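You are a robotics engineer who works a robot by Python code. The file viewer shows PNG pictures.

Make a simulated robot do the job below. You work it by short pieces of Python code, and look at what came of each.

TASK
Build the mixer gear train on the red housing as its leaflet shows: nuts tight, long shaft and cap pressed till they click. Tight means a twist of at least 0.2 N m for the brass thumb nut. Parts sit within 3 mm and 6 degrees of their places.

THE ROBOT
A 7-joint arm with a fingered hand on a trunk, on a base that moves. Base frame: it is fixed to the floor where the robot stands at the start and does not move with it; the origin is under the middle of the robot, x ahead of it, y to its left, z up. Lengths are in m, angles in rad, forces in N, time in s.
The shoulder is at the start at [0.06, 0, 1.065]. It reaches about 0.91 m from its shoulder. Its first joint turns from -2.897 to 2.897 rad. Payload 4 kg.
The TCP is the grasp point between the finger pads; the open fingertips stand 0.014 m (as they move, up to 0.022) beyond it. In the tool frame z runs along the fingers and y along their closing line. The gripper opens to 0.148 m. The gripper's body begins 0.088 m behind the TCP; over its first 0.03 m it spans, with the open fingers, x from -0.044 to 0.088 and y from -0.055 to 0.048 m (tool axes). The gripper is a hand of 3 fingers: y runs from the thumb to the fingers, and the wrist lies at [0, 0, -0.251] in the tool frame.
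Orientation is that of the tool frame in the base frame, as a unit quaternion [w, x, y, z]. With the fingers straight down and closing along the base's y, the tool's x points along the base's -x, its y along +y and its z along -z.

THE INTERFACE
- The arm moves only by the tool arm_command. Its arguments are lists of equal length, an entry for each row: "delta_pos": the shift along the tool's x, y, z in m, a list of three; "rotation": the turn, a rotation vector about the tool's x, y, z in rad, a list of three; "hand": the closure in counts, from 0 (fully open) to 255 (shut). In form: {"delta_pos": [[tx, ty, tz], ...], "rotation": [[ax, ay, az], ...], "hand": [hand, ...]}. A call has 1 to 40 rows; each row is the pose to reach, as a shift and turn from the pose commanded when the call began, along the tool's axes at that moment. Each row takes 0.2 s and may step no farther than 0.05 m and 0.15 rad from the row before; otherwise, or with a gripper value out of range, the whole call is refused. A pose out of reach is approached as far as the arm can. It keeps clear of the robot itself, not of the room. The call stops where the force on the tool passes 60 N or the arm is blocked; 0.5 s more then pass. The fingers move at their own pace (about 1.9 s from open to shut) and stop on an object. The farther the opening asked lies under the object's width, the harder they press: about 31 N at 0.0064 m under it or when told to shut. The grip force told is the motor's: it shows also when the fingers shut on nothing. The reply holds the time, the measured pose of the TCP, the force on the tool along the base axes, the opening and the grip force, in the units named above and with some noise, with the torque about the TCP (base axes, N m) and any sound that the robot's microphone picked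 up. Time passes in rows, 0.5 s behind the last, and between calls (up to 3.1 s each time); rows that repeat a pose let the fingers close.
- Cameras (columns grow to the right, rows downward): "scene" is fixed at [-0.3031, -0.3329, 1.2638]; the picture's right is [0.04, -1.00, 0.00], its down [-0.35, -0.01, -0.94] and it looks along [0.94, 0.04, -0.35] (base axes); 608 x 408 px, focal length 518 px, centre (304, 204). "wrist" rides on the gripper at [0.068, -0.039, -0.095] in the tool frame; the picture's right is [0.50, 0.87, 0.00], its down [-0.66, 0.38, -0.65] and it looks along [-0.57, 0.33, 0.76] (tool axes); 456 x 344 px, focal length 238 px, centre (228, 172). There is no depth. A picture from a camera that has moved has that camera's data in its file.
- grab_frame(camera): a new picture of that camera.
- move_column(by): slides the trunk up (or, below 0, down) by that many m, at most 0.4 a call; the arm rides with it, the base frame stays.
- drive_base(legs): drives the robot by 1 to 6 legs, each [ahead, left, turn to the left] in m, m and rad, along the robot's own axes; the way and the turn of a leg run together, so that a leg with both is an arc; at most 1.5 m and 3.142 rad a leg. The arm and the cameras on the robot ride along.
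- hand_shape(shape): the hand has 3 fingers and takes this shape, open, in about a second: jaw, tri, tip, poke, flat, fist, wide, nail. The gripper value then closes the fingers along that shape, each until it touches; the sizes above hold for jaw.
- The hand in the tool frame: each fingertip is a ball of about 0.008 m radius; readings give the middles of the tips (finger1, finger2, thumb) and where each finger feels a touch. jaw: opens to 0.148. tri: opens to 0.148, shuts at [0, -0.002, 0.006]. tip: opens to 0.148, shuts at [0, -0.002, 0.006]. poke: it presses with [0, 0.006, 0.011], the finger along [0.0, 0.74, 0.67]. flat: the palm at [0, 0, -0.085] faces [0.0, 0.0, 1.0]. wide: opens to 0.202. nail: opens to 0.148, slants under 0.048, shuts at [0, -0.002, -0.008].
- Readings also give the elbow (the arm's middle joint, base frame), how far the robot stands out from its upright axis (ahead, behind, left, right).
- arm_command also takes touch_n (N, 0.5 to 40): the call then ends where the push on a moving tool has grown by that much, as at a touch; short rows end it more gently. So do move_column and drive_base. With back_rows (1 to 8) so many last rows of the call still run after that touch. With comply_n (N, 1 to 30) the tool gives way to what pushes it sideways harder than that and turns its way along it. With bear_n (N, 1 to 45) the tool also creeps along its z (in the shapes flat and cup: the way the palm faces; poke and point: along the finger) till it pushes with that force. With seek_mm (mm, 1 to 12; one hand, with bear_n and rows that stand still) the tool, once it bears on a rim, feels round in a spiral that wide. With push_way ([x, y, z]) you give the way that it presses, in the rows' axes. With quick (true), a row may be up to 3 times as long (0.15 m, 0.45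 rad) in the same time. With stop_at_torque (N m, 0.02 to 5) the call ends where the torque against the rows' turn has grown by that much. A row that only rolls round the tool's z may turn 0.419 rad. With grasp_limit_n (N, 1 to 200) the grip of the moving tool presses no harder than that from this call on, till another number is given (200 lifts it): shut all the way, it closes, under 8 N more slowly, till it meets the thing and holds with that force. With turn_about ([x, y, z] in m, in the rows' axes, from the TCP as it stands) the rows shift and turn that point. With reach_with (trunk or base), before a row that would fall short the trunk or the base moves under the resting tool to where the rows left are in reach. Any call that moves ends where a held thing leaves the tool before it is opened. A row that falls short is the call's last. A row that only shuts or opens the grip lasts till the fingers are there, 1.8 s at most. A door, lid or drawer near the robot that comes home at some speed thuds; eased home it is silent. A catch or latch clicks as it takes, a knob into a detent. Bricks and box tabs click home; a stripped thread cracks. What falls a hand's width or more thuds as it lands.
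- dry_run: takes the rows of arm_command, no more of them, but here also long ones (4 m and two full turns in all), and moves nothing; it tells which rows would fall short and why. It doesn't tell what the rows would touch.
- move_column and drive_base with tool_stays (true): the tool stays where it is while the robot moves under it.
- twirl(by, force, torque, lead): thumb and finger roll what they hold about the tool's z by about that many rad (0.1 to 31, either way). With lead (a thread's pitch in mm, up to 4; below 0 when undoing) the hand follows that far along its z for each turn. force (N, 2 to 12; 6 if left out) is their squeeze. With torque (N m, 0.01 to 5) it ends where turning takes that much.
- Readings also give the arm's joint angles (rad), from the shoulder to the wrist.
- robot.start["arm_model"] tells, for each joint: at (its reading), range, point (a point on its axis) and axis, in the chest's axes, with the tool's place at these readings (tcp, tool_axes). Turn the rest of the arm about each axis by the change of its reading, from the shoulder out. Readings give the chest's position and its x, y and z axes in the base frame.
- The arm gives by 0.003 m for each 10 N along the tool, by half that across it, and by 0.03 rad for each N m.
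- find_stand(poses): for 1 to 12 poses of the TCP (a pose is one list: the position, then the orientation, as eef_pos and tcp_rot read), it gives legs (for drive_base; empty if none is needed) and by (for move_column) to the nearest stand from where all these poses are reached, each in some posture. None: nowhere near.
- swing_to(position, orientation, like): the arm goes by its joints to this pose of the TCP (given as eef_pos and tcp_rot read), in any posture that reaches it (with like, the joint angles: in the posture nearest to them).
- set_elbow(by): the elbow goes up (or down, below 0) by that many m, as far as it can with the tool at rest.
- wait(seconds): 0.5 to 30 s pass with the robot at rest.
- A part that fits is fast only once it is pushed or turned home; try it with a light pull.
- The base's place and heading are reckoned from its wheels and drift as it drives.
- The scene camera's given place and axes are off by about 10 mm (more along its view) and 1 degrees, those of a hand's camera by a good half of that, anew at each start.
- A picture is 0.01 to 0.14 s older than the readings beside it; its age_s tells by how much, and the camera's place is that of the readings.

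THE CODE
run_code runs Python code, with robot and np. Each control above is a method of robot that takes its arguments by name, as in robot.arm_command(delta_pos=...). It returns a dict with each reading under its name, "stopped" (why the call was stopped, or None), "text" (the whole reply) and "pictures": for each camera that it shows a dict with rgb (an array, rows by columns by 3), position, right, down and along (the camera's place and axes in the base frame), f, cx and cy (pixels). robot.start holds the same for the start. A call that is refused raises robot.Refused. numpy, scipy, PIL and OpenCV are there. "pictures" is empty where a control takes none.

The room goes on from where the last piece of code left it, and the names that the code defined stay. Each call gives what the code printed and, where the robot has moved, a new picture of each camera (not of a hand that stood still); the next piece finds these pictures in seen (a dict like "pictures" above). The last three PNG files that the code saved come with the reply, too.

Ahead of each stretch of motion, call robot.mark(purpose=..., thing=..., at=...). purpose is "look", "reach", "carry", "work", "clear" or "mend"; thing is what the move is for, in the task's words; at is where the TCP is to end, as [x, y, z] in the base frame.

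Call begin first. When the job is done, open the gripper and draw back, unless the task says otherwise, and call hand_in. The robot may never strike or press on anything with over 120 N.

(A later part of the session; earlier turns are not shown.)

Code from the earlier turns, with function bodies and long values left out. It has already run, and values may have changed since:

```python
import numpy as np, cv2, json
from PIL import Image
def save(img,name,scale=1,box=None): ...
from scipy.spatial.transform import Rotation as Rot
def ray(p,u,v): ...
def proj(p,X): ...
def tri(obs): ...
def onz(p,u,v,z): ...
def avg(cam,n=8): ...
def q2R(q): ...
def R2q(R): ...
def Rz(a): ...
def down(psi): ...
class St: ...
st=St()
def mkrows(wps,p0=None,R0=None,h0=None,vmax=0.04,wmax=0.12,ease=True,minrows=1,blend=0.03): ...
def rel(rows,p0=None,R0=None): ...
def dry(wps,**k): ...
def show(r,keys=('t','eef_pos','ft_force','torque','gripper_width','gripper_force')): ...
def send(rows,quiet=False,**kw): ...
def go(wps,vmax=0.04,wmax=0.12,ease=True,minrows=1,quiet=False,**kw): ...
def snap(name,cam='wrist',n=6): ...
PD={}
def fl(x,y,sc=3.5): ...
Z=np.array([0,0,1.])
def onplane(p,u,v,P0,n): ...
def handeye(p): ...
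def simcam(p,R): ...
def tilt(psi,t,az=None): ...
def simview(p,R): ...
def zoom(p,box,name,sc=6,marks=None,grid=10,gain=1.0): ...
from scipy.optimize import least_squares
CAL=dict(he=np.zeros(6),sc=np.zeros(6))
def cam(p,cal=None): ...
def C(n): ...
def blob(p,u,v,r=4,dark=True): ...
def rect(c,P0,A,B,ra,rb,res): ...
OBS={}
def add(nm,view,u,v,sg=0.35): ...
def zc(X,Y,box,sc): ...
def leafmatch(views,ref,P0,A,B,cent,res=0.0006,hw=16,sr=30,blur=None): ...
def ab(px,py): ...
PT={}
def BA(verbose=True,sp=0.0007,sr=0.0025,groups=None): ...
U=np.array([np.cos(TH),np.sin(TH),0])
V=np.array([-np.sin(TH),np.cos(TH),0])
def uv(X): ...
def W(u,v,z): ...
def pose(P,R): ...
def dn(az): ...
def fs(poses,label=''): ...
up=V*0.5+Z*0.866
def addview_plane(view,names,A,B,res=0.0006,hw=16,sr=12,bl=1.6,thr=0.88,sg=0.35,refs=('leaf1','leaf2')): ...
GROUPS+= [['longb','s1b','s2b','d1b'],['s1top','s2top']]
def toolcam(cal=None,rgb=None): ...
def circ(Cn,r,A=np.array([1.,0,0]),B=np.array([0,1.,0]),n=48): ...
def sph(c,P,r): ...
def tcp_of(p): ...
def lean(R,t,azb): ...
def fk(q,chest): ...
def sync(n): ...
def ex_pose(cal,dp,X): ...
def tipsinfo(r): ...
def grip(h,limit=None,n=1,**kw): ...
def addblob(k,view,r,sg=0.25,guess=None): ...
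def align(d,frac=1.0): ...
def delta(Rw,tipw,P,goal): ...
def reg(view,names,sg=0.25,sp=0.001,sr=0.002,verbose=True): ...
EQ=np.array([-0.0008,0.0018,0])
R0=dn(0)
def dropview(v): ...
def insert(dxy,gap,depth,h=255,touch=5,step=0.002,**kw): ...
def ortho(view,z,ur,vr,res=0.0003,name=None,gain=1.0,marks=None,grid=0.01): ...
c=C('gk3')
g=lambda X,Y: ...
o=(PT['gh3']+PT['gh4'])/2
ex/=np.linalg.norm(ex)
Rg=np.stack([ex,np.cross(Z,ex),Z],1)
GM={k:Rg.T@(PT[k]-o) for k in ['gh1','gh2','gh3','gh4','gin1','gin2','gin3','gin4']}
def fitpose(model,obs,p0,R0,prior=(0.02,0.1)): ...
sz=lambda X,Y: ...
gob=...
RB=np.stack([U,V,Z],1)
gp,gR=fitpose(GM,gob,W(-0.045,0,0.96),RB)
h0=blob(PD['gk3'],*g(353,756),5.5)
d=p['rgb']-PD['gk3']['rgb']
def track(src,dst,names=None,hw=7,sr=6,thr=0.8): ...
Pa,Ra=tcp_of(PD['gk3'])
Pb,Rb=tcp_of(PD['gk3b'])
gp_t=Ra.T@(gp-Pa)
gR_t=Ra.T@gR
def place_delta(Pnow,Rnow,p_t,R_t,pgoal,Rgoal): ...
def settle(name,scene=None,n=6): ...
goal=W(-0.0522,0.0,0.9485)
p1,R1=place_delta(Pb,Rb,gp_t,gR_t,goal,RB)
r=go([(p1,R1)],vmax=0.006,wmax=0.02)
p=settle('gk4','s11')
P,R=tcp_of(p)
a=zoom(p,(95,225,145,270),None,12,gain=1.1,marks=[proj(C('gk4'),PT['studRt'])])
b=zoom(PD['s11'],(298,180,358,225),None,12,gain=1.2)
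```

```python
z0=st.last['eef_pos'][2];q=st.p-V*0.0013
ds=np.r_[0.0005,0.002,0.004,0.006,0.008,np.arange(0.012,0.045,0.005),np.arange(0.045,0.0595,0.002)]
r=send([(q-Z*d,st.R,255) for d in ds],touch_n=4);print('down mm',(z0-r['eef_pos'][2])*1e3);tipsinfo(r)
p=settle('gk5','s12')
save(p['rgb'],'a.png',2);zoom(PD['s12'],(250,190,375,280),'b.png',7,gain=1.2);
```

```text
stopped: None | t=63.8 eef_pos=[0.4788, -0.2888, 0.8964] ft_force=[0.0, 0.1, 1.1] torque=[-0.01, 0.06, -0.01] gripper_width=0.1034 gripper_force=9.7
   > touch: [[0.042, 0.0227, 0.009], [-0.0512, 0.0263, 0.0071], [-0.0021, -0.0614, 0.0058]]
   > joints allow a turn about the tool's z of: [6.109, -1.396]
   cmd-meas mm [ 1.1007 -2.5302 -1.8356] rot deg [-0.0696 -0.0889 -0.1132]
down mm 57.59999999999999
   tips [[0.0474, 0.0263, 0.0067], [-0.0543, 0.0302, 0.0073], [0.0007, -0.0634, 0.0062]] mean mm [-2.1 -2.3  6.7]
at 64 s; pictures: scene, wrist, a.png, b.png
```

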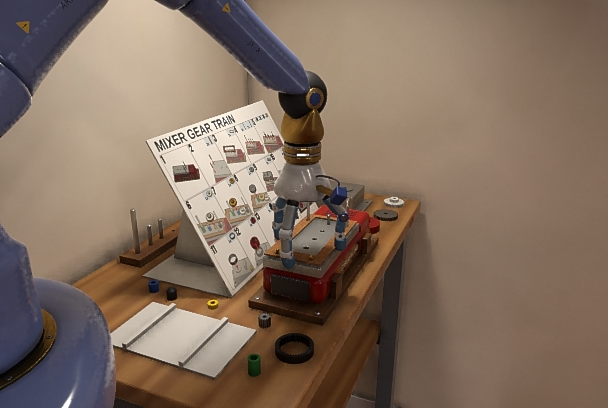

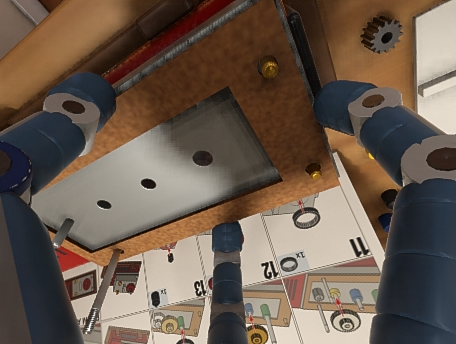

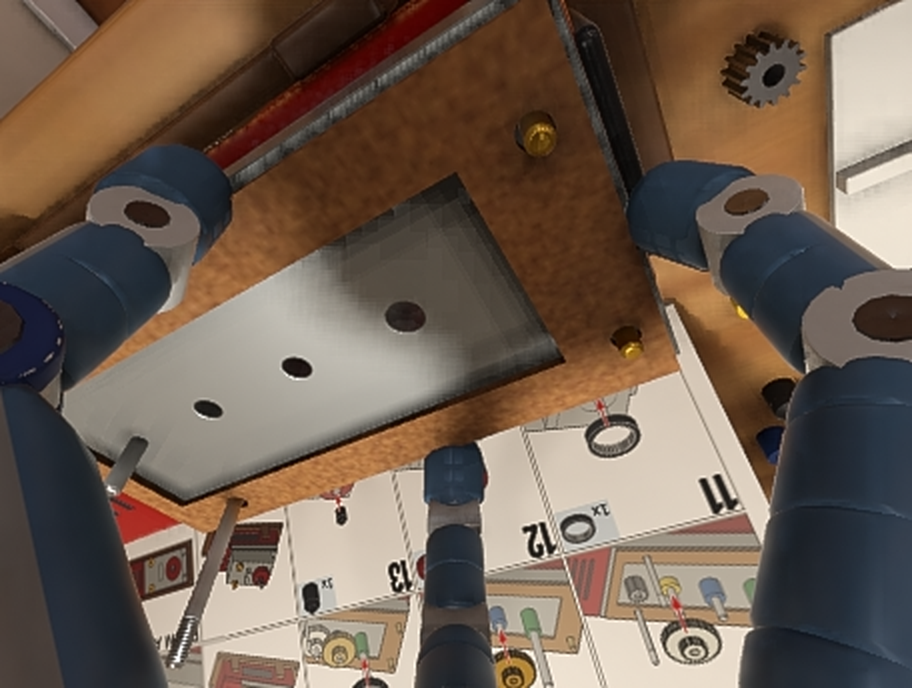

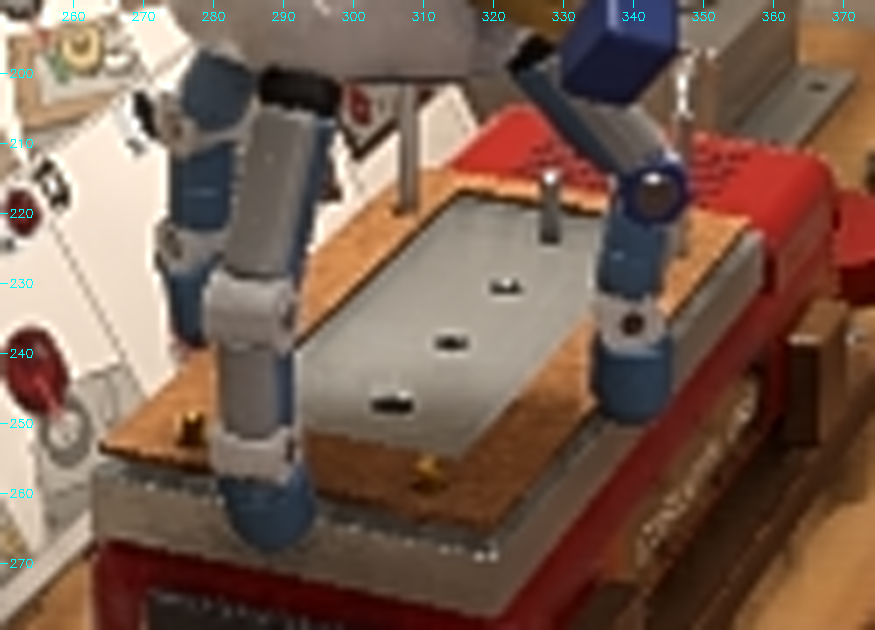

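```python
r=send([(st.p-Z*d,st.R,255) for d in (0.002,0.004)],touch_n=4)
robot.mark(purpose='clear',thing='gasket',at=(st.p+Z*0.07).tolist())
r=send([(st.p,st.R,25)],quiet=True)
G=PT['s2top']-Z*0.002-R0@EQ
robot.mark(purpose='reach',thing='short shaft',at=G.tolist())
rows=mkrows([(st.p+Z*0.075,None,25),(W(-0.015,0.10,1.07),dn(30),130),(W(0.0,0.2,1.115),dn(12),195),(W(0.005,0.28,1.115),R0,205),(W(0.025,0.342,1.08),None),(G+Z*0.06,None),(G+Z*0.018,None)])
print(robot.dry_run(**rel(rows))['text'].split('\n')[0])
r=send(rows)
p=settle('rack5','s13');c=C('rack5')
a=zoom(p,(170,0,290,170),None,4,marks=[proj(c,PT[k]) for k in ['s1top','s2top','s2b','s1b']],gain=1.6);b=zoom(PD['s13'],(250,190,370,275),None,8,gain=1.2)
Image.fromarray(np.hstack([a,b])).save('a.png')
```

```text
stopped: stopped in row 2: the force on the tool changed by as much as was asked; the commanded pose now lies on the row's line, as far along as the tool got | t=65.4 eef_pos=[0.4804, -0.2879, 0.8958] ft_force=[-0.2, 0.2, 2.0] torque=[-0.08, 0.01, -0.02] gripper_width=0.1035 gripper_force=9.7
   > touch: [[0.041, 0.0238, 0.0099], [-0.0504, 0.0253, 0.0077], [-0.0015, -0.0607, 0.007]]
   > joints allow a turn about the tool's z of: [6.109, -1.396]
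   > stopped in row 2: the force on the tool changed by as much as was asked; the commanded pose now lies on the row's line, as far along as the tool got
   cmd-meas mm [-0.4993 -3.4302 -5.2356] rot deg [ 0.0443 -0.0788  0.0011]
every row is in reach
stopped: None | t=71.4 eef_pos=[0.6619, 0.0088, 0.8733] ft_force=[0.4, -0.3, 0.3] torque=[0.02, 0.01, -0.04] gripper_width=0.0286 gripper_force=0.0
   > joints allow a turn about the tool's z of: [4.189, -2.618]
   cmd-meas mm [-0.4547  4.3555  0.2411] rot deg [-0.0057  0.2562 -0.2893]
at 72 s; pictures: scene, wrist, a.png
```

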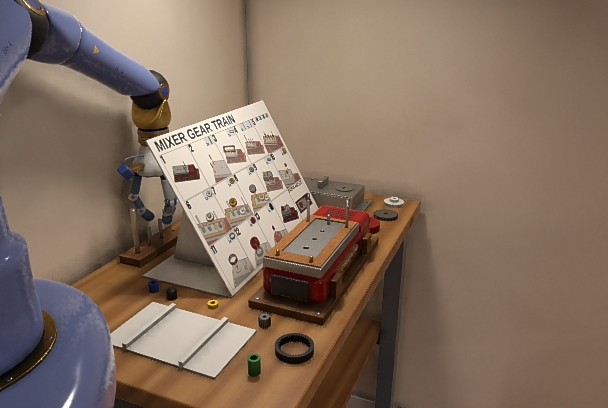

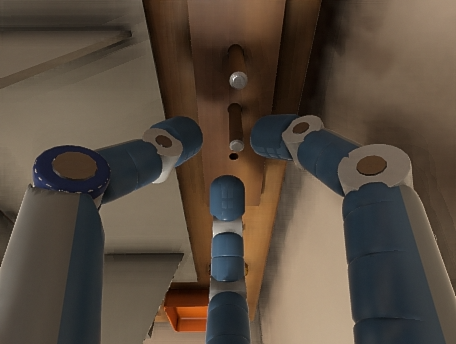

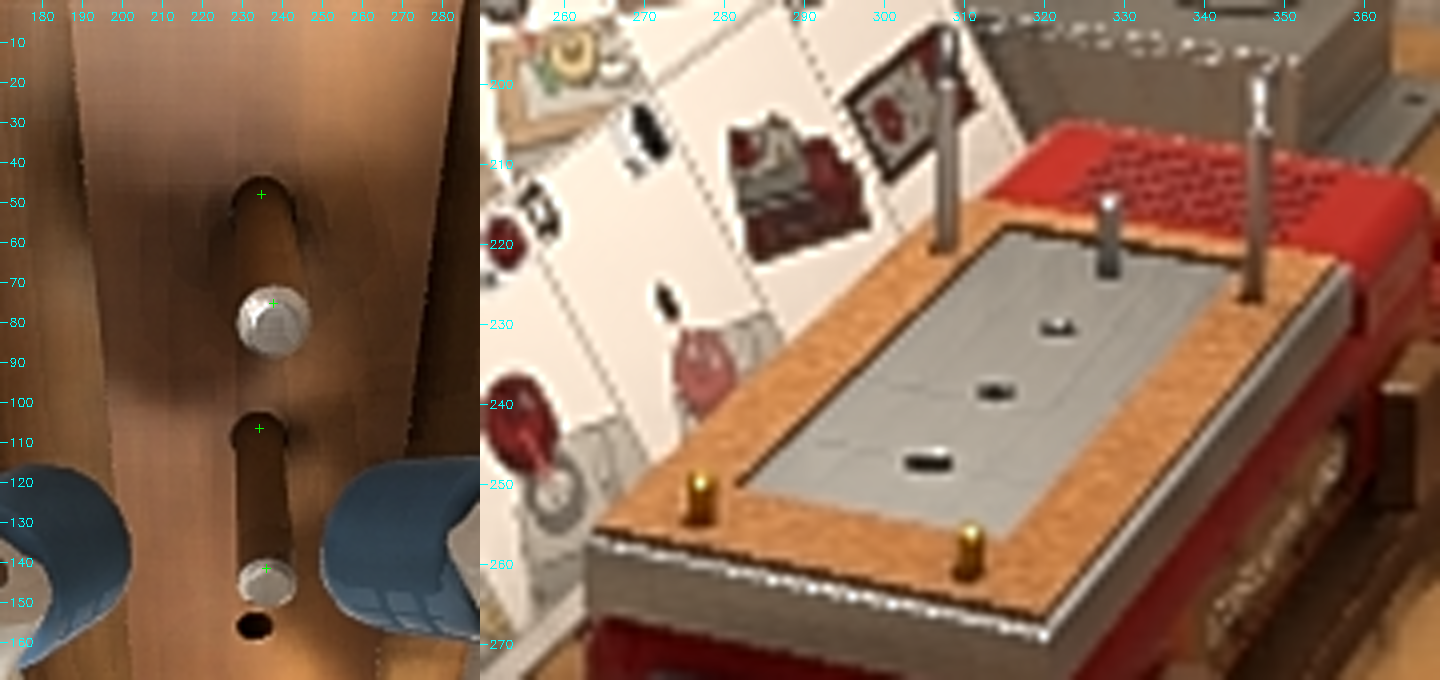

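```python
def send(rows,quiet=False,**kw):
    r=robot.arm_command(**rel(rows),**kw); st.last=r
    st.hand=rows[-1][2];m=np.array(r['eef_pos'])
    if 'bear_n' in kw or 'comply_n' in kw or (r['stopped'] and Rot.from_matrix(rows[-1][1]@rows[0][1].T).magnitude()>0.01):
        st.p=m; st.R=q2R(r['tcp_rot'])
    elif r['stopped']: st.p=m; st.R=rows[-1][1]
    else: st.p=np.array(rows[-1][0]); st.R=rows[-1][1]
    if not quiet:
        print('stopped:',(r['stopped'] or 'no')[:60],'| t',r['t'],'uvz',uv(m),'F',(RB.T@r['ft_force']).round(1),'T',r['torque'],'w',r['gripper_width'],'gf',r['gripper_force'],'cmd-meas',(RB.T@(rows[-1][0]-m)*1e3).round(1))
        known={'t','eef_pos','tcp_rot','ft_force','torque','gripper_width','gripper_force','shape','fingertips','joint angles','elbow','trunk travel left (down, up)','robot x, y, heading','stands out','chest position','chest axes',"joints allow a turn about the tool's z of"}
        for l in r['text'].split('\n'):
            if l.split(':')[0] not in known and not l.startswith('stopped in row'): print('   >',l)
    return r
add('s2top','rack5',*zc(267,584,(170,0),4),0.4);add('s1top','rack5',*zc(274,322,(170,0),4),0.4);add('d1b','rack5',*zc(255,626,(170,0),4),0.4);add('s2b','rack5',*zc(259,436,(170,0),4),0.8)
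reg('rack5',None);sync('rack5');print(uv(st.p))
G=PT['s2top']-Z*0.002-R0@EQ
robot.mark(purpose='reach',thing='short shaft',at=G.tolist())
r=go([(st.p*[0,0,1]+G*[1,1,0]-Z*0.006,None,210),(G,None,215)],vmax=0.007,touch_n=4)
assert not r['stopped']
r=grip(255,15)
assert len(r.get('touch',[]))==3 and r['gripper_force']>10
H=PT['hole2'].copy()
robot.mark(purpose='carry',thing='short shaft',at=(H+Z*0.038).tolist())
a=mkrows([(st.p+Z*0.024,None,255)],vmax=0.008,ease=False)
b=mkrows([(W(0.048,0.348,0.96),None,255),(W(0.02,0.335,1.11),None),(W(0.01,0.27,1.15),None),(W(0.01,0.17,1.12),None),(H+Z*0.12-R0@EQ,None),(H+Z*0.064-R0@EQ,None)],p0=a[-1][0])
print(robot.dry_run(**rel(a+b))['text'].split('\n')[0])
r=send(a+b)
p=settle('pre_s2','s14')
def pinview(wv,sv,H,rad,h=45):
    q=proj(C('s1'),H);x,y=int(q[0]),int(q[1])
    a=zoom(PD[wv],(200,80,260,180),None,8,gain=1.5,marks=[proj(C(wv),circ(H,rad))]);b=zoom(PD[sv],(x-15,y-h,x+15,y+5),None,16,gain=1.2,marks=[q])
    n=min(len(a),len(b));Image.fromarray(np.hstack([a[:n],b[:n]])).save('a.png');print('scene box',x-15,y-h)
pinview('pre_s2','s14',H,0.0044)
```

```text
reg rack5 [-1.81  0.49 -0.68] [0.   0.02 0.  ] res [0.06 0.55 0.97 0.19]
[0.0502 0.3441 0.8729]
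stopped: no | t 73.1 uvz [0.0438 0.3503 0.8549] F [-0.3  0.4  0.3] T [-0.01, -0.02, 0.02] w 0.023 gf 0.2 cmd-meas [ 3.3 -2.   0.6]
stopped: no | t 74.6 uvz [0.0438 0.3503 0.8549] F [-0.1  0.5  0.7] T [-0.02, -0.03, 0.02] w 0.0053 gf 15.0 cmd-meas [ 3.3 -2.   0.6]
   > mean force: [0.31, 0.06, 0.32]
   > touch: [[0.0025, 0.0011, 0.0049], [-0.0024, 0.0012, 0.0056], [-0.0001, -0.0048, 0.0048]]
   tips [[0.0077, 0.0039, 0.0048], [-0.007, 0.0046, 0.0061], [0.0003, -0.0103, 0.0044]] mean mm [ 0.3 -0.6  5.1]
every row is in reach
stopped: no | t 79.7 uvz [0.03   0.0006 0.9483] F [-0.4 -0.8 -0.8] T [-0.02, 0.02, -0.02] w 0.0046 gf 14.7 cmd-meas [ 5.4 -1.9 -0.3]
   > touch: [[0.0028, 0.0007, 0.0047], [-0.0028, 0.0008, 0.0063], [-0.0001, -0.0055, 0.0048]]
scene box 299 193
at 80 s; pictures: scene, wrist, a.png
```

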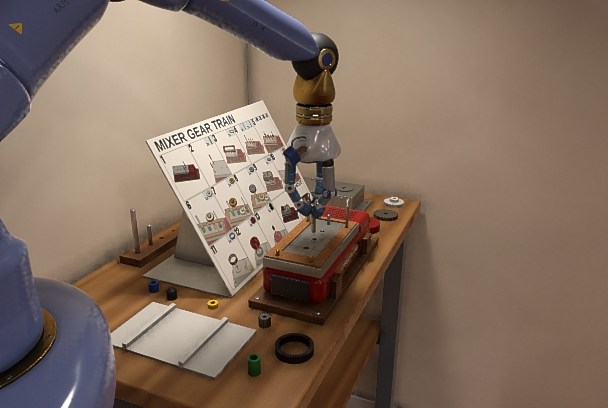

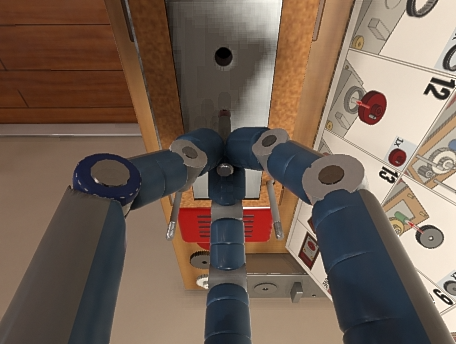

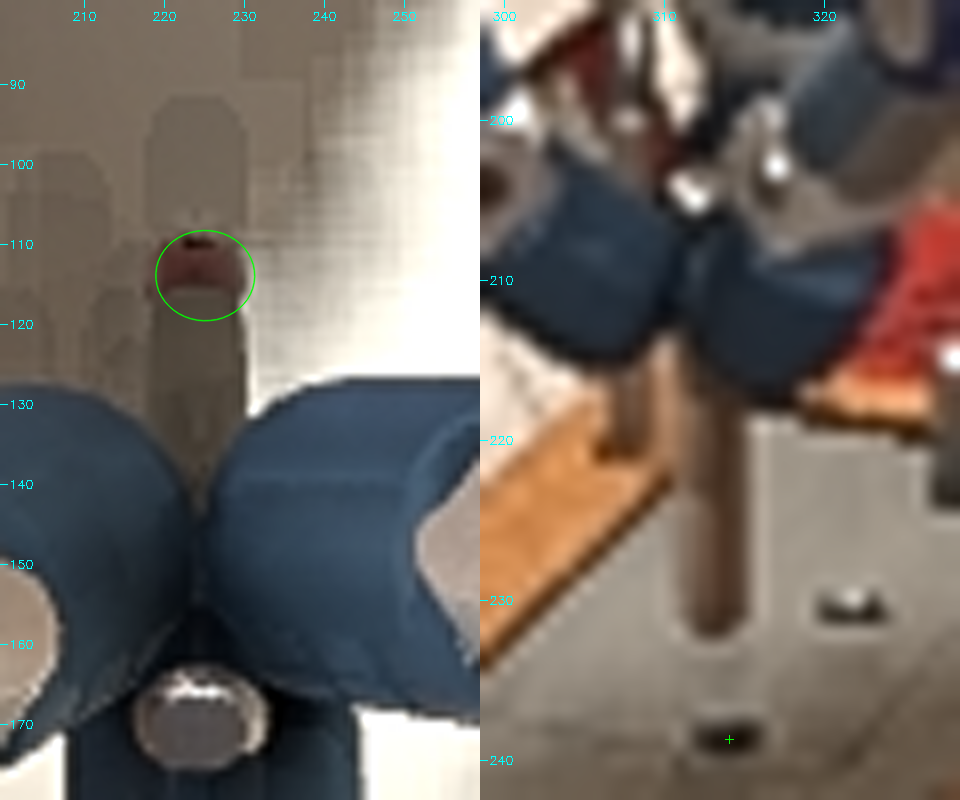

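```python
LFN=[k for k in OBS if k.startswith('lf')]
def regplate(v,blobs=(),leaf=True):
    for k,rr in blobs: addblob(k,v,rr)
    if leaf: print('leaf pts',addview_plane(v,LFN,U,up,bl=1.2,thr=0.9,sg=0.25))
    reg(v,None)
regplate('pre_s2',[('holeL',12)])
print('hole2 px',proj(C('pre_s2'),H))
tip,e=tri([(C('pre_s2'),224.1,120.3),(C('s1'),313.1,231.5)])
P,R=tcp_of(PD['pre_s2']);print('tip',uv(tip),e,'hole',uv(H),'tcp',uv(P),'eef',uv(PD['pre_s2']['eef']),'tip in tool',R.T@(tip-P))
print('top',uv(onz(C('pre_s2'),224.2,169.8,tip[2]+0.054)))
```

```text
holeL pre_s2 [224.1  54.9] -> 222.78 55.99
leaf pts 6
reg pre_s2 [-0.75  0.99  0.56] [-0.01 -0.12  0.04] res [0.03 0.14 0.07 0.01 0.04 0.03 0.21]
hole2 px [223.9787 114.4754]
tip [0.0328 0.0001 0.8997] [0.0001, 0.0001] hole [ 0.037  -0.0001  0.884 ] tcp [0.031  0.0015 0.9482] eef [0.0301 0.0007 0.9485] tip in tool [-0.0022 -0.0004  0.0485]
top [0.0289 0.0004 0.9537]
at 80 s; pictures: none, as the robot has not moved
```

```python
d=(H-tip);d[2]=0
r=insert(d*0.85,tip[2]-H[2],0.017)
p=settle('in_s2','s15')
regplate('in_s2',[('holeL',13)]);P2,R2=tcp_of(p);print('moved',RB.T@(P2-P)*1e3,'tip now',uv(P2+R2@R.T@(tip-P)))
pinview('in_s2','s15',H,0.0044)
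```

```text
stopped: no | t 83.1 uvz [0.0341 0.0003 0.9169] F [-0.  -0.2  2.6] T [0.05, 0.01, 0.02] w 0.0042 gf 14.5 cmd-meas [ 4.8 -1.8 -0.6]
   > touch: [[0.0035, 0.0006, 0.0055], [-0.0037, 0.0003, 0.0055], [-0.0003, -0.0051, 0.0048]]
past rim mm 15.9
holeL in_s2 [223.2  61.5] -> 223.22 63.19
leaf pts 4
reg in_s2 [-1.37  0.46  0.95] [-0.03 -0.15  0.03] res [0.01 0.1  0.08 0.11 0.22]
moved [  5.2479  -0.5384 -31.195 ] tip now [ 0.0382 -0.0004  0.8685]
scene box 299 193
at 84 s; pictures: scene, wrist, a.png
```

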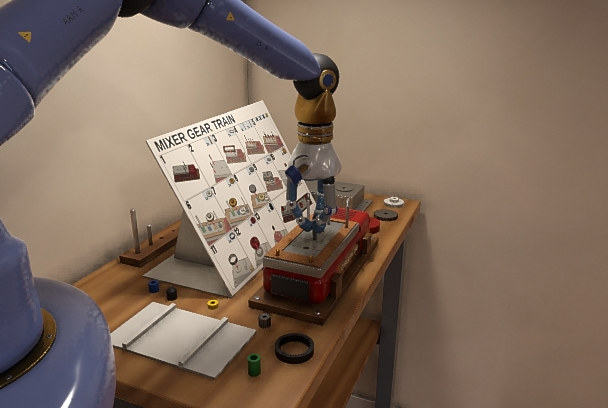

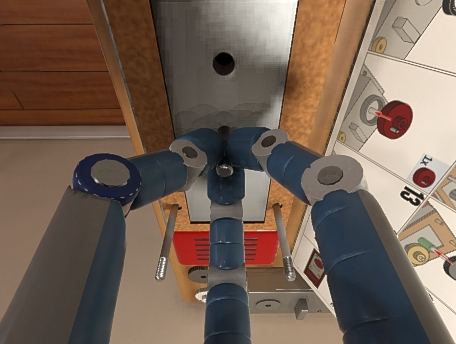

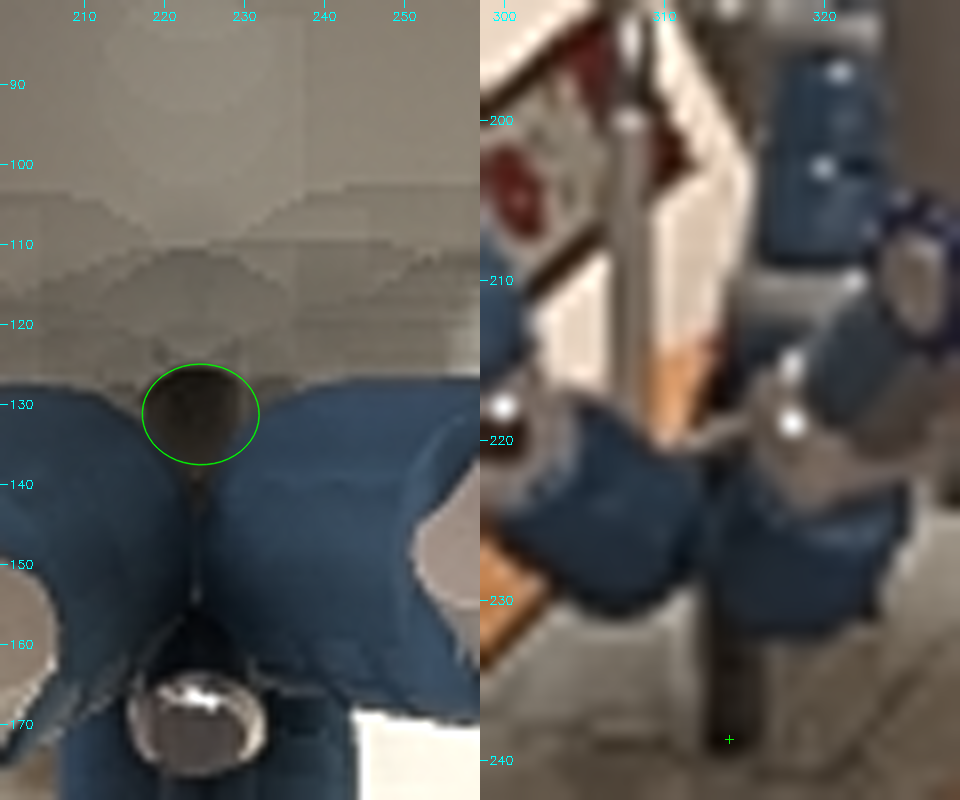

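```python
sync('in_s2')
robot.mark(purpose='clear',thing='short shaft',at=(st.p+Z*0.04).tolist())
r=send([(st.p+Z*0.0005,st.R,210)],quiet=True)
G=PT['s1top']-Z*0.002
robot.mark(purpose='reach',thing='second short shaft',at=G.tolist())
rows=mkrows([(st.p+Z*0.045,None,208),(W(0.015,0.17,1.095),R0),(W(0.012,0.27,1.115),None),(W(0.014,0.342,1.08),None),(G+Z*0.08,None),(G+Z*0.016,None)])
r=send(rows)
p=settle('rack6','s16');c=C('rack6')
a=zoom(p,(170,0,290,170),None,4,marks=[proj(c,PT[k]) for k in ['s1top','longtop','s2b','s1b','d1b']],gain=1.6);b=zoom(PD['s16'],(280,190,360,275),None,8,gain=1.2,marks=[proj(C('s1'),PT['hole2']+Z*h) for h in (0,0.04)])
Image.fromarray(np.hstack([a,b])).save('a.png')
```

```text
stopped: no | t 88.9 uvz [0.01   0.3488 0.8714] F [-0.6 -0.7 -0.4] T [-0.02, 0.0, 0.0] w 0.0269 gf 0.0 cmd-meas [3.7 0.6 0.1]
at 89 s; pictures: scene, wrist, a.png
```

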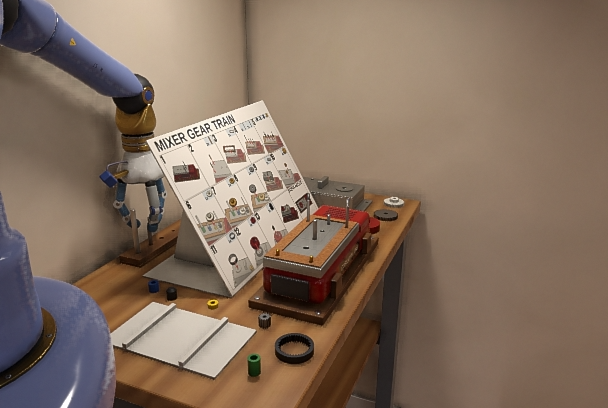

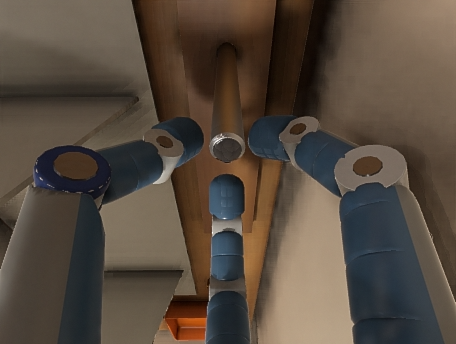

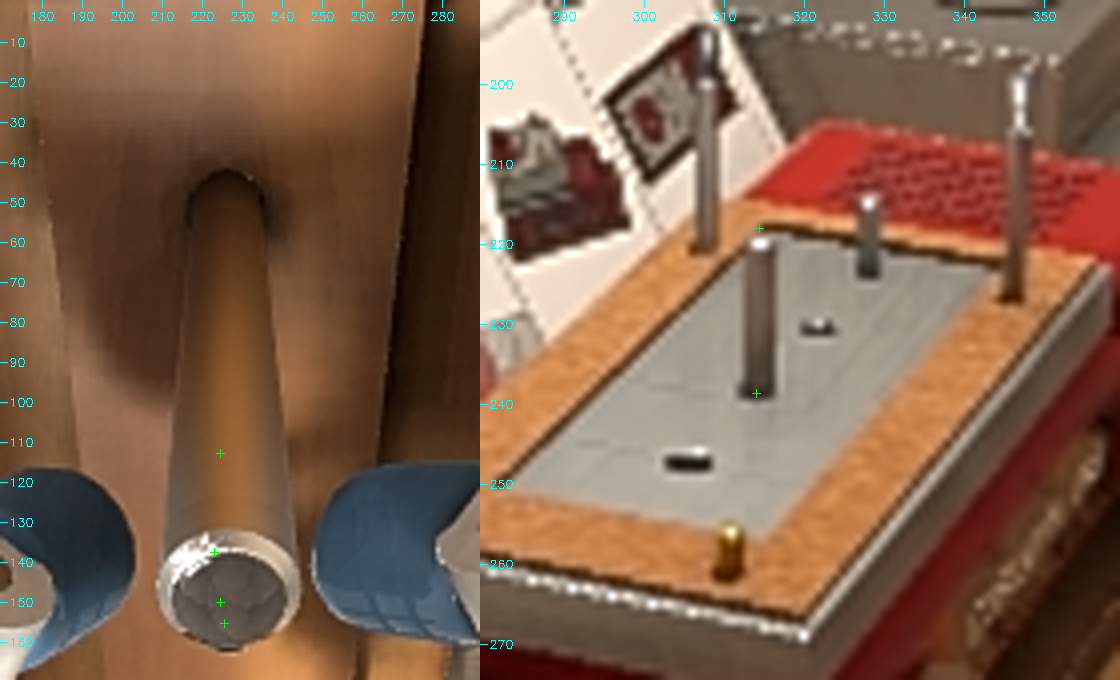

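```python
add('longtop','rack6',*zc(229,600,(170,0),4),0.7);add('longb','rack6',*zc(226,208,(170,0),4),0.8)
add('longtop','rack1',*zc(324,282,(190,0),8),0.4)
sd=BA(sp=0.001,verbose=False);print(CAL['he']*1e3,PD['rack6']['dp']*1e3)
for k in ['longtop','longb','s1top','s1b','s2top','holeL','hole2','hole3']: print(k,uv(PT[k]))
print('tcp',uv(tcp_of(PD['rack6'])[0]),'eef',uv(PD['rack6']['eef']),'cmd',uv(st.p))
```

```text
[ 0.246  -0.808   5.416  -8.9107  0.2781  7.1773] [-2.5229  0.0694 -0.3184 -0.0024  0.6082 -0.0867]
longtop [-0.0256  0.3497  0.9071]
longb [-0.0272  0.3497  0.8166]
s1top [0.0138 0.3495 0.8581]
s1b [0.0134 0.3494 0.8166]
s2top [0.0489 0.3496 0.8581]
holeL [-0.002  -0.0006  0.8838]
hole2 [ 0.0371 -0.0002  0.8839]
hole3 [ 0.0749 -0.0001  0.8839]
tcp [0.0108 0.3496 0.8708] eef [0.0099 0.3491 0.8718] cmd [0.0137 0.3494 0.8715]
at 89 s; pictures: none, as the robot has not moved
```

```python
sync('rack6')
G=PT['s1top']-Z*0.002-U*0.0004
robot.mark(purpose='reach',thing='second short shaft',at=G.tolist())
r=go([(st.p*[0,0,1]+G*[1,1,0]-Z*0.005,None,212),(G,None,215)],vmax=0.007,touch_n=4)
assert not r['stopped']
r=grip(255,15)
assert len(r.get('touch',[]))==3 and r['gripper_force']>10
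H=PT['hole3'].copy()
robot.mark(purpose='carry',thing='second short shaft',at=(H+Z*0.033).tolist())
a=mkrows([(st.p+Z*0.024,None,255)],vmax=0.008,ease=False)
b=mkrows([(W(0.014,0.348,0.98),None,255),(W(0.014,0.335,1.11),None),(W(0.02,0.27,1.15),None),(W(0.04,0.16,1.11),None),(H+Z*0.125+U*0.002,None),(H+Z*0.06+U*0.002,None)],p0=a[-1][0])
print(robot.dry_run(**rel(a+b))['text'].split('\n')[0])
r=send(a+b)
p=settle('pre_s3','s17')
pinview('pre_s3','s17',H,0.0044)
```

```text
stopped: no | t 90.7 uvz [0.0143 0.3503 0.8565] F [-0.1  0.3  1. ] T [0.02, 0.01, -0.01] w 0.0244 gf 0.0 cmd-meas [-0.9 -0.8 -0.4]
stopped: no | t 92.2 uvz [0.0143 0.3502 0.8564] F [0.  0.2 0.2] T [0.03, -0.03, -0.03] w 0.0053 gf 15.1 cmd-meas [-0.8 -0.7 -0.3]
   > mean force: [-0.04, 0.02, 0.3]
   > touch: [[0.0049, 0.0021, 0.0046], [-0.0022, 0.0013, 0.0057], [0.0005, -0.0049, 0.0048]]
   tips [[0.0078, 0.0044, 0.0044], [-0.0052, 0.0039, 0.0061], [0.0001, -0.0099, 0.0053]] mean mm [ 0.9 -0.5  5.3]
every row is in reach
stopped: no | t 97.4 uvz [0.0782 0.002  0.9455] F [0.1 0.4 0. ] T [-0.02, 0.01, 0.0] w 0.0056 gf 15.3 cmd-meas [-1.3 -2.1 -1.6]
   > touch: [[0.0038, 0.0009, 0.0049], [-0.0023, -0.001, 0.0047], [0.0002, -0.0055, 0.0048]]
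scene box 306 185
at 98 s; pictures: scene, wrist, a.png
```

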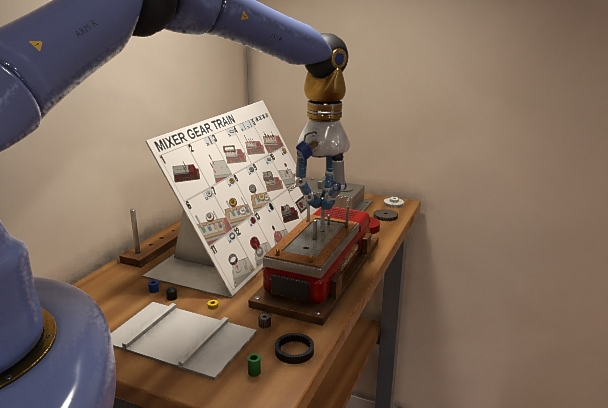

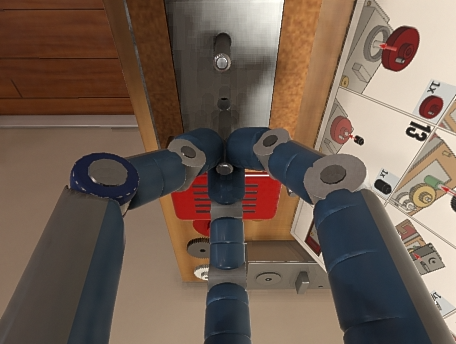

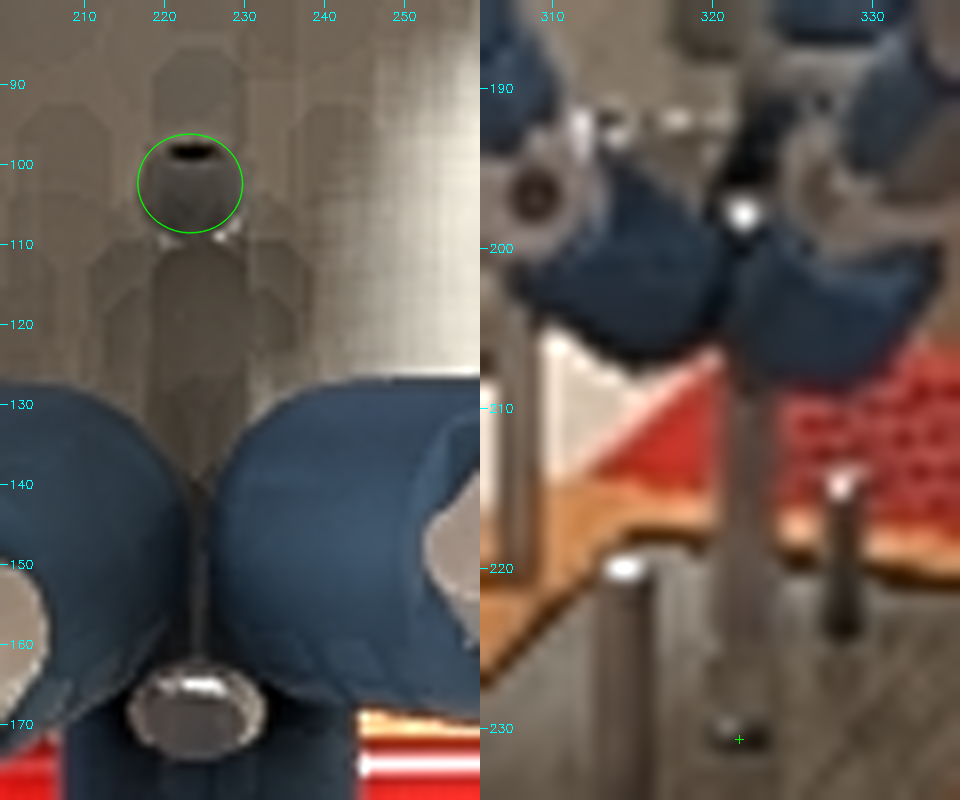

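```python
add('hole3','pre_s3',*zc(192,191,(200,80),8),0.4)
regplate('pre_s3')
tip,e=tri([(C('pre_s3'),224.2,114.8),(C('s1'),321.9,224.2)])
P,R=tcp_of(PD['pre_s3']);print('tip',uv(tip),e,'hole',uv(H),'tcp',uv(P),'eef',uv(PD['pre_s3']['eef']),'tip in tool',R.T@(tip-P))
tip2=onz(C('pre_s3'),224.2,114.8,P[2]-0.0485);print('tip by length',uv(tip2))
print('top',uv(onz(C('pre_s3'),224.0,169.2,tip2[2]+0.052)))
tip=(tip+tip2)/2
d=(H-tip);d[2]=0;print(RB.T@d)
if np.linalg.norm(d)<0.006:
    r=insert(d*0.85,tip[2]-H[2],0.018)
    p=settle('in_s3','s18')
    pinview('in_s3','s18',H,0.0044)
```

```text
leaf pts 7
reg pre_s3 [-1.18  0.2   0.98] [ 0.02 -0.09 -0.01] res [0.34 0.05 0.11 0.05 0.06 0.08 0.02 0.26]
tip [0.0771 0.0005 0.896 ] [0.0001, 0.0001] hole [ 0.0749 -0.0001  0.8839] tcp [0.0789 0.0017 0.9451] eef [0.0783 0.0021 0.9453] tip in tool [ 0.001  -0.0021  0.0491]
tip by length [0.0768 0.0004 0.8966]
top [0.0781 0.0005 0.9486]
[-0.0021 -0.0006  0.    ]
stopped: stopped in row 13: the force on the tool changed by as much  | t 101.1 uvz [0.0767 0.0001 0.9175] F [-0.6  1.4  2. ] T [0.02, 0.02, 0.02] w 0.006 gf 14.9 cmd-meas [-1.5 -0.7 -4.1]
   > touch: [[0.0039, 0.0017, 0.0045], [-0.0035, -0.0001, 0.0048], [0.0005, -0.0058, 0.0047]]
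past rim mm 15.3
scene box 306 185
at 102 s; pictures: scene, wrist, a.png
```

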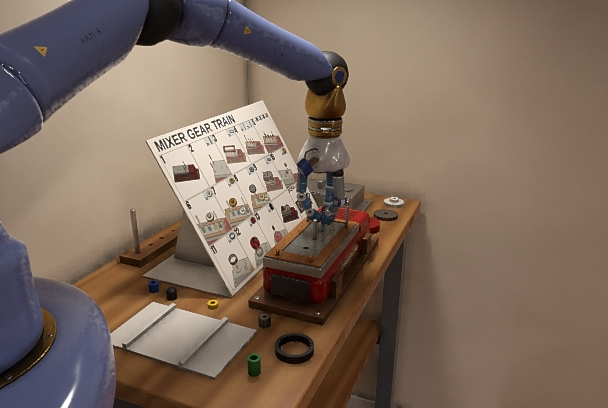

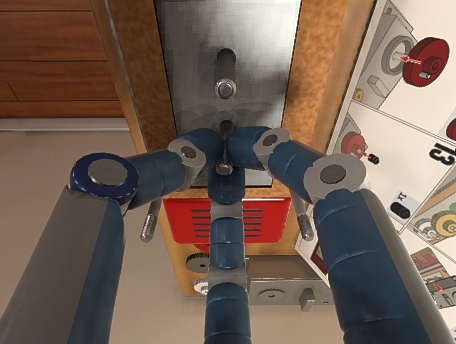

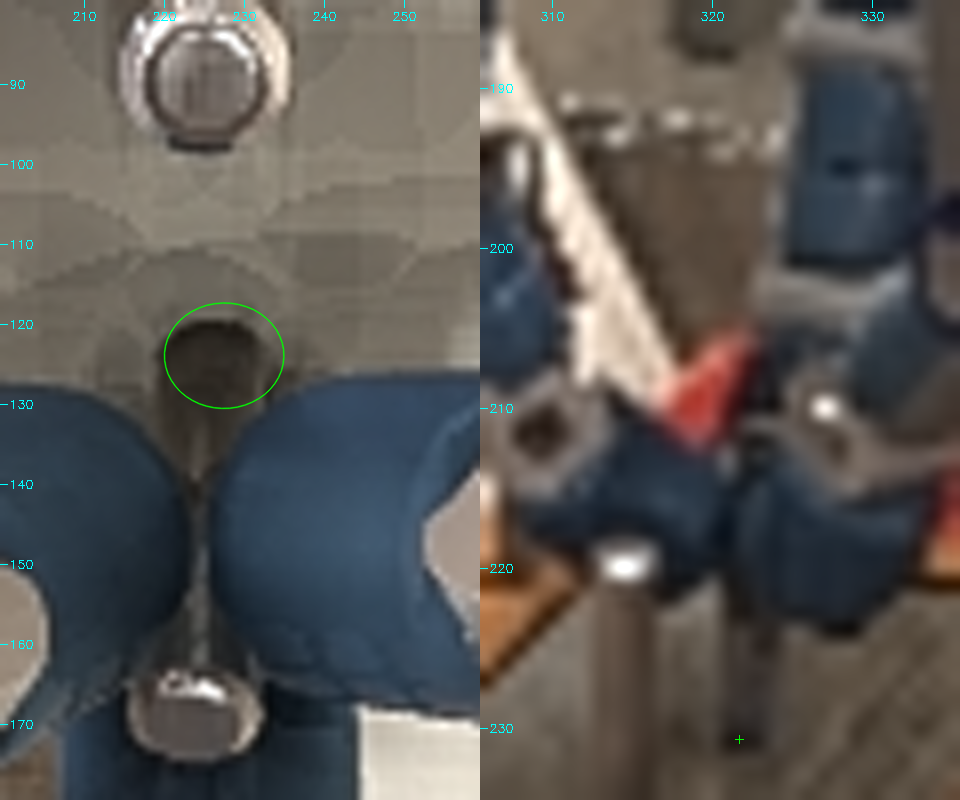

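```python
robot.mark(purpose='clear',thing='second short shaft',at=(st.p+Z*0.05).tolist())
r=send([(st.p+Z*0.0005,st.R,208)],quiet=True)
G=PT['longtop']-Z*0.010
robot.mark(purpose='reach',thing='long shaft',at=G.tolist())
rows=mkrows([(st.p+Z*0.055,None,205),(W(0.02,0.17,1.095),R0),(W(-0.01,0.27,1.115),None),(W(-0.025,0.342,1.08),None),(G+Z*0.08,None),(G+Z*0.024,None)])
r=send(rows)
p=settle('rack7','s19');c=C('rack7')
a=zoom(p,(170,50,290,220),None,4,marks=[proj(c,PT[k]) for k in ['longtop','s2b','s1b','d1b','longb']],gain=1.6);b=zoom(PD['s19'],(280,190,360,275),None,8,gain=1.2,marks=[proj(C('s1'),PT[k]+Z*h) for h in (0,0.037) for k in ('hole2','hole3')])
Image.fromarray(np.hstack([a,b])).save('a.png')
```

```text
stopped: no | t 106.9 uvz [-0.0272  0.3496  0.92  ] F [ 0.8  0.4 -0.7] T [0.02, -0.03, -0.01] w 0.0288 gf 0.0 cmd-meas [1.5 0.2 1.1]
at 107 s; pictures: scene, wrist, a.png
```

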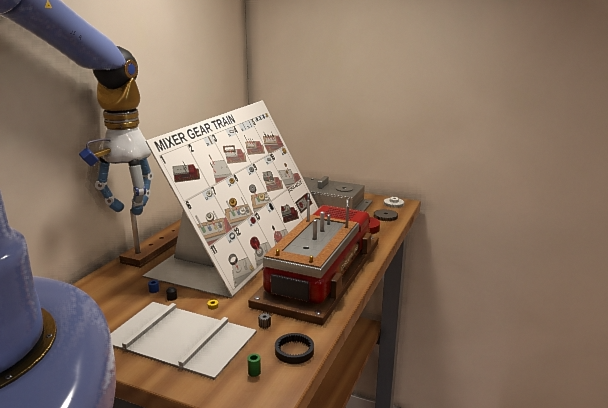

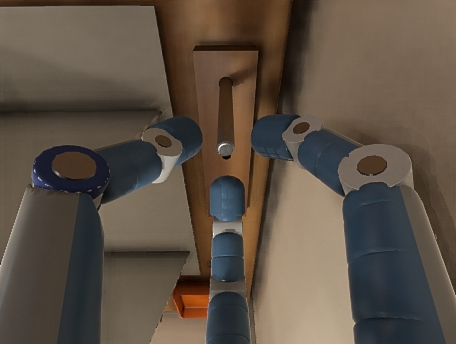

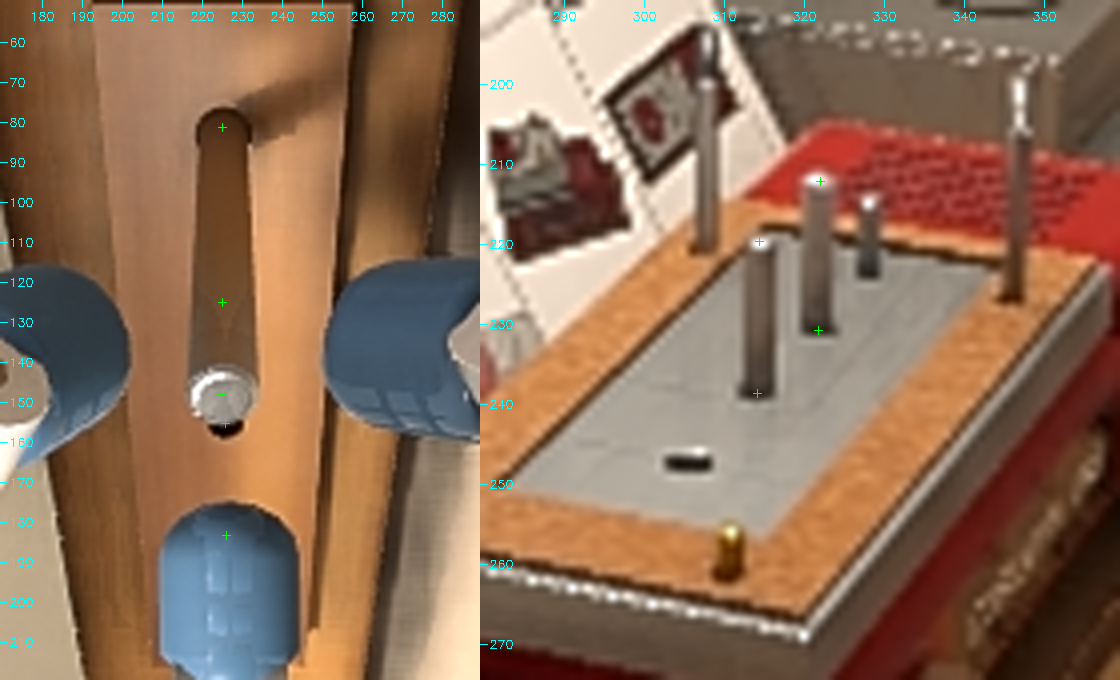

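```python
add('longtop','rack7',*zc(223,400,(170,50),4),0.4);add('longb','rack7',*zc(223,133,(170,50),4),0.6)
reg('rack7',None);sync('rack7');print(uv(st.p))
G=PT['longtop']-Z*0.008
robot.mark(purpose='reach',thing='long shaft',at=G.tolist())
r=go([(st.p*[0,0,1]+G*[1,1,0]-Z*0.006,None,207),(G,None,210)],vmax=0.008,touch_n=4)
assert not r['stopped']
r=grip(255,200)
assert len(r.get('touch',[]))==3 and r['gripper_force']>10
H=PT['holeL'].copy()
robot.mark(purpose='carry',thing='long shaft',at=(H+Z*0.08).tolist())
a=mkrows([(st.p+Z*0.026,None,255)],vmax=0.008,ease=False)
b=mkrows([(W(-0.07,0.35,0.965),None,255),(W(-0.155,0.32,0.985),None),(W(-0.165,0.22,1.0),None),(W(-0.12,0.09,1.015),None),(H+Z*0.135-U*0.015,None),(H+Z*0.108,None)],p0=a[-1][0],vmax=0.035)
print(robot.dry_run(**rel(a+b))['text'].split('\n')[0])
r=send(a+b)
p=settle('pre_L','s20')
q=proj(C('s1'),H);x,y=int(q[0]),int(q[1])
a=zoom(p,(195,60,260,200),None,6,gain=1.4,marks=[proj(C('pre_L'),circ(H,0.0054))]);b=zoom(PD['s20'],(x-18,y-65,x+18,y+5),None,12,gain=1.2,marks=[q]);print(x-18,y-65)
Image.fromarray(np.hstack([a,b])).save('a.png')
```

```text
reg rack7 [-1.32  0.17  0.18] [ 0.01 -0.    0.01] res [0.08 0.16]
[-0.0255  0.3503  0.9205]
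stopped: no | t 108.7 uvz [-0.0246  0.3486  0.8991] F [ 1.7 -0.4 -1.5] T [0.03, 0.02, 0.01] w 0.0259 gf 0.1 cmd-meas [-1.1  1.1  0. ]
stopped: no | t 110.0 uvz [-0.0246  0.3488  0.8991] F [0.3 0.9 0.4] T [0.02, -0.01, 0.02] w 0.0046 gf 21.7 cmd-meas [-1.   0.9  0. ]
   > mean force: [-0.02, 0.05, -0.17]
   > touch: [[0.0068, 0.0042, 0.0066], [-0.0016, 0.0018, 0.0038], [0.0023, -0.0045, 0.0048]]
   tips [[0.0114, 0.007, 0.0061], [-0.0058, 0.0034, 0.0051], [0.0005, -0.0087, 0.0054]] mean mm [2.  0.6 5.5]
every row is in reach
stopped: no | t 114.9 uvz [-0.0027 -0.0016  0.992 ] F [-0.4 -0.5 -0.4] T [-0.03, 0.02, -0.01] w 0.0053 gf 30.5 cmd-meas [ 0.7  1.  -0.2]
   > touch: [[0.008, 0.0039, 0.0056], [-0.001, 0.0021, 0.0055], [0.0017, -0.0042, 0.0059]]
287 182
at 115 s; pictures: scene, wrist, a.png
```

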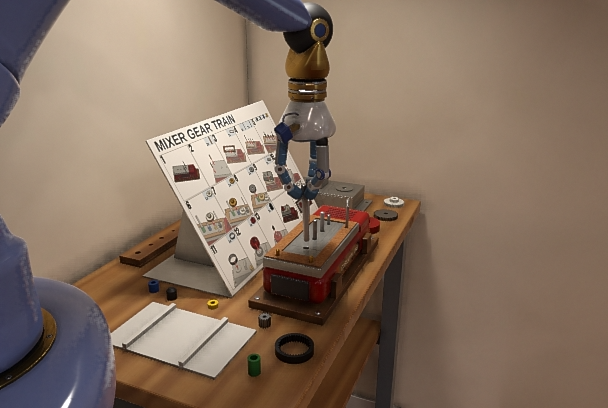

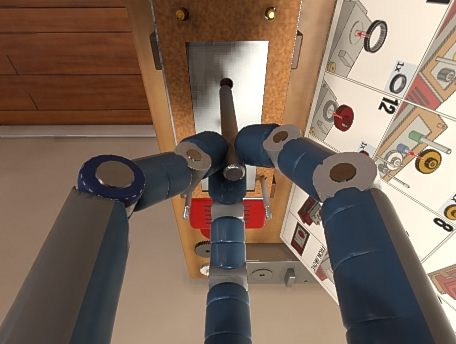

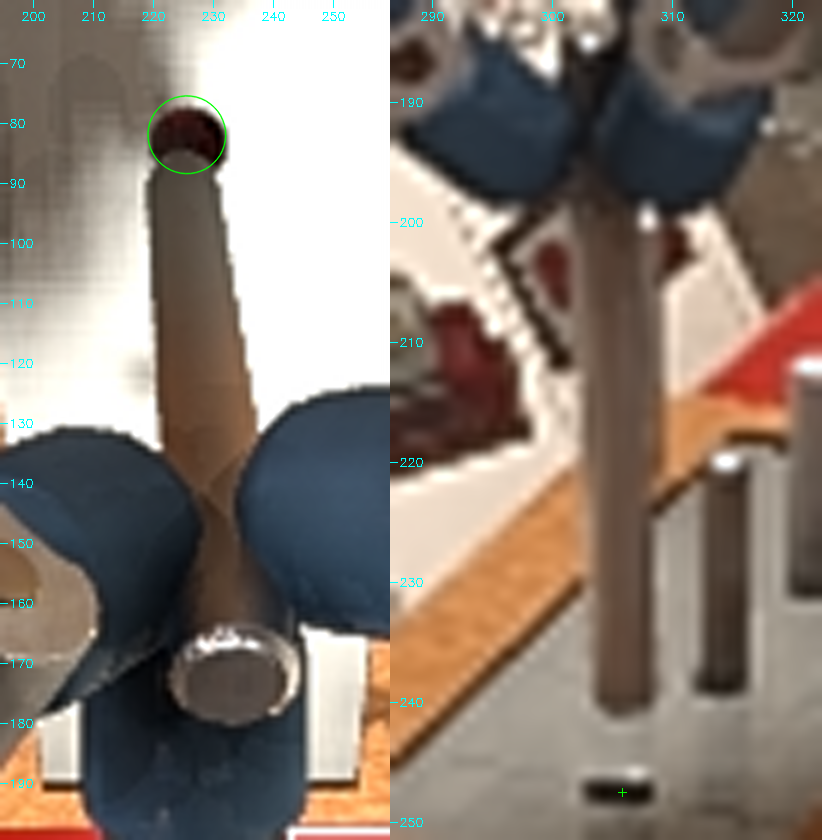

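```python
add('holeL','pre_L',*zc(187,141,(195,60),6),0.5)
regplate('pre_L')
sz=lambda X,Y: zc(X-390,Y,(287,182),12)
tip,e=tri([(C('pre_L'),224.6,89.3),(C('s1'),*sz(625,704))])
P,R=tcp_of(PD['pre_L']);print('tip',uv(tip),e,'hole',uv(H),'tcp',uv(P),'eef',uv(PD['pre_L']['eef']),'tip in tool',R.T@(tip-P))
for L in (0.100,0.103,0.106):
    top=onz(C('pre_L'),233.3,172.8,tip[2]+L);print(L,'top',uv(top),'dist',np.linalg.norm(top-C('pre_L')['position']),proj(C('s1'),top),proj(C('s1'),tip+(top-tip)*0.65))
print('scene mid',sz(620,260),'touch',uv(P+R@np.array(st.last['touch']).mean(0)))
```

```text
leaf pts 8
reg pre_L [-1.05  0.21 -0.09] [-0.03  0.04  0.09] res [0.36 0.16 0.06 0.03 0.05 0.12 0.12 0.03 0.13]
tip [-0.003  -0.0015  0.8983] [0.0, 0.0] hole [-0.002  -0.0006  0.8838] tcp [-0.0023 -0.0004  0.9914] eef [-0.0029 -0.0015  0.9923] tip in tool [ 0.0001 -0.0015  0.093 ]
0.1 top [-0.0038  0.0027  0.9983] dist 0.1115264947855059 [303.9891 184.7152] [304.7663 204.6521]
0.103 top [-0.0065  0.0026  1.0013] dist 0.10750865861557908 [303.4283 183.4776] [304.4096 203.9118]
0.106 top [-0.0092  0.0025  1.0043] dist 0.10349082244565215 [302.863  182.2299] [304.051  203.1677]
scene mid (305.7083333333333, 203.20833333333334) touch [-0.0046  0.0019  0.9865]
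at 115 s; pictures: none, as the robot has not moved
```

```python
Rw=align(tip-W(-0.0047,0.0023,0.999))
p1,R1=delta(Rw,tip,P,H+Z*0.004)
r=go([(p1,R1)],vmax=0.005,wmax=0.02)
tip_t=R.T@(tip-P)
p=settle('pre_L2','s21');regplate('pre_L2');P2,R2=tcp_of(p);tip=P2+R2@tip_t;print('tip',uv(tip),'hole',uv(H))
a=zoom(p,(205,70,250,110),None,14,gain=1.2,marks=[proj(C('pre_L2'),circ(H,0.0054))]);b=zoom(PD['s21'],(x-14,y-15,x+14,y+5),None,28,gain=1.2,marks=[q])
Image.fromarray(np.hstack([a,b])).save('a.png')
```

```text
stopped: no | t 116.7 uvz [ 0.0011 -0.0041  0.9794] F [-0.3  0.4 -1.2] T [-0.01, -0.01, -0.05] w 0.0053 gf 31.3 cmd-meas [-0.5  1.   1.8]
   > touch: [[0.0071, 0.003, 0.0048], [-0.0006, 0.002, 0.0051], [0.0012, -0.0038, 0.0052]]
leaf pts 8
reg pre_L2 [-0.87  0.56  0.17] [ 0.01 -0.03  0.05] res [0.24 0.12 0.06 0.12 0.08 0.12 0.06 0.06]
tip [-0.0004 -0.0012  0.8871] hole [-0.002  -0.0006  0.8838]
at 117 s; pictures: scene, wrist, a.png
```

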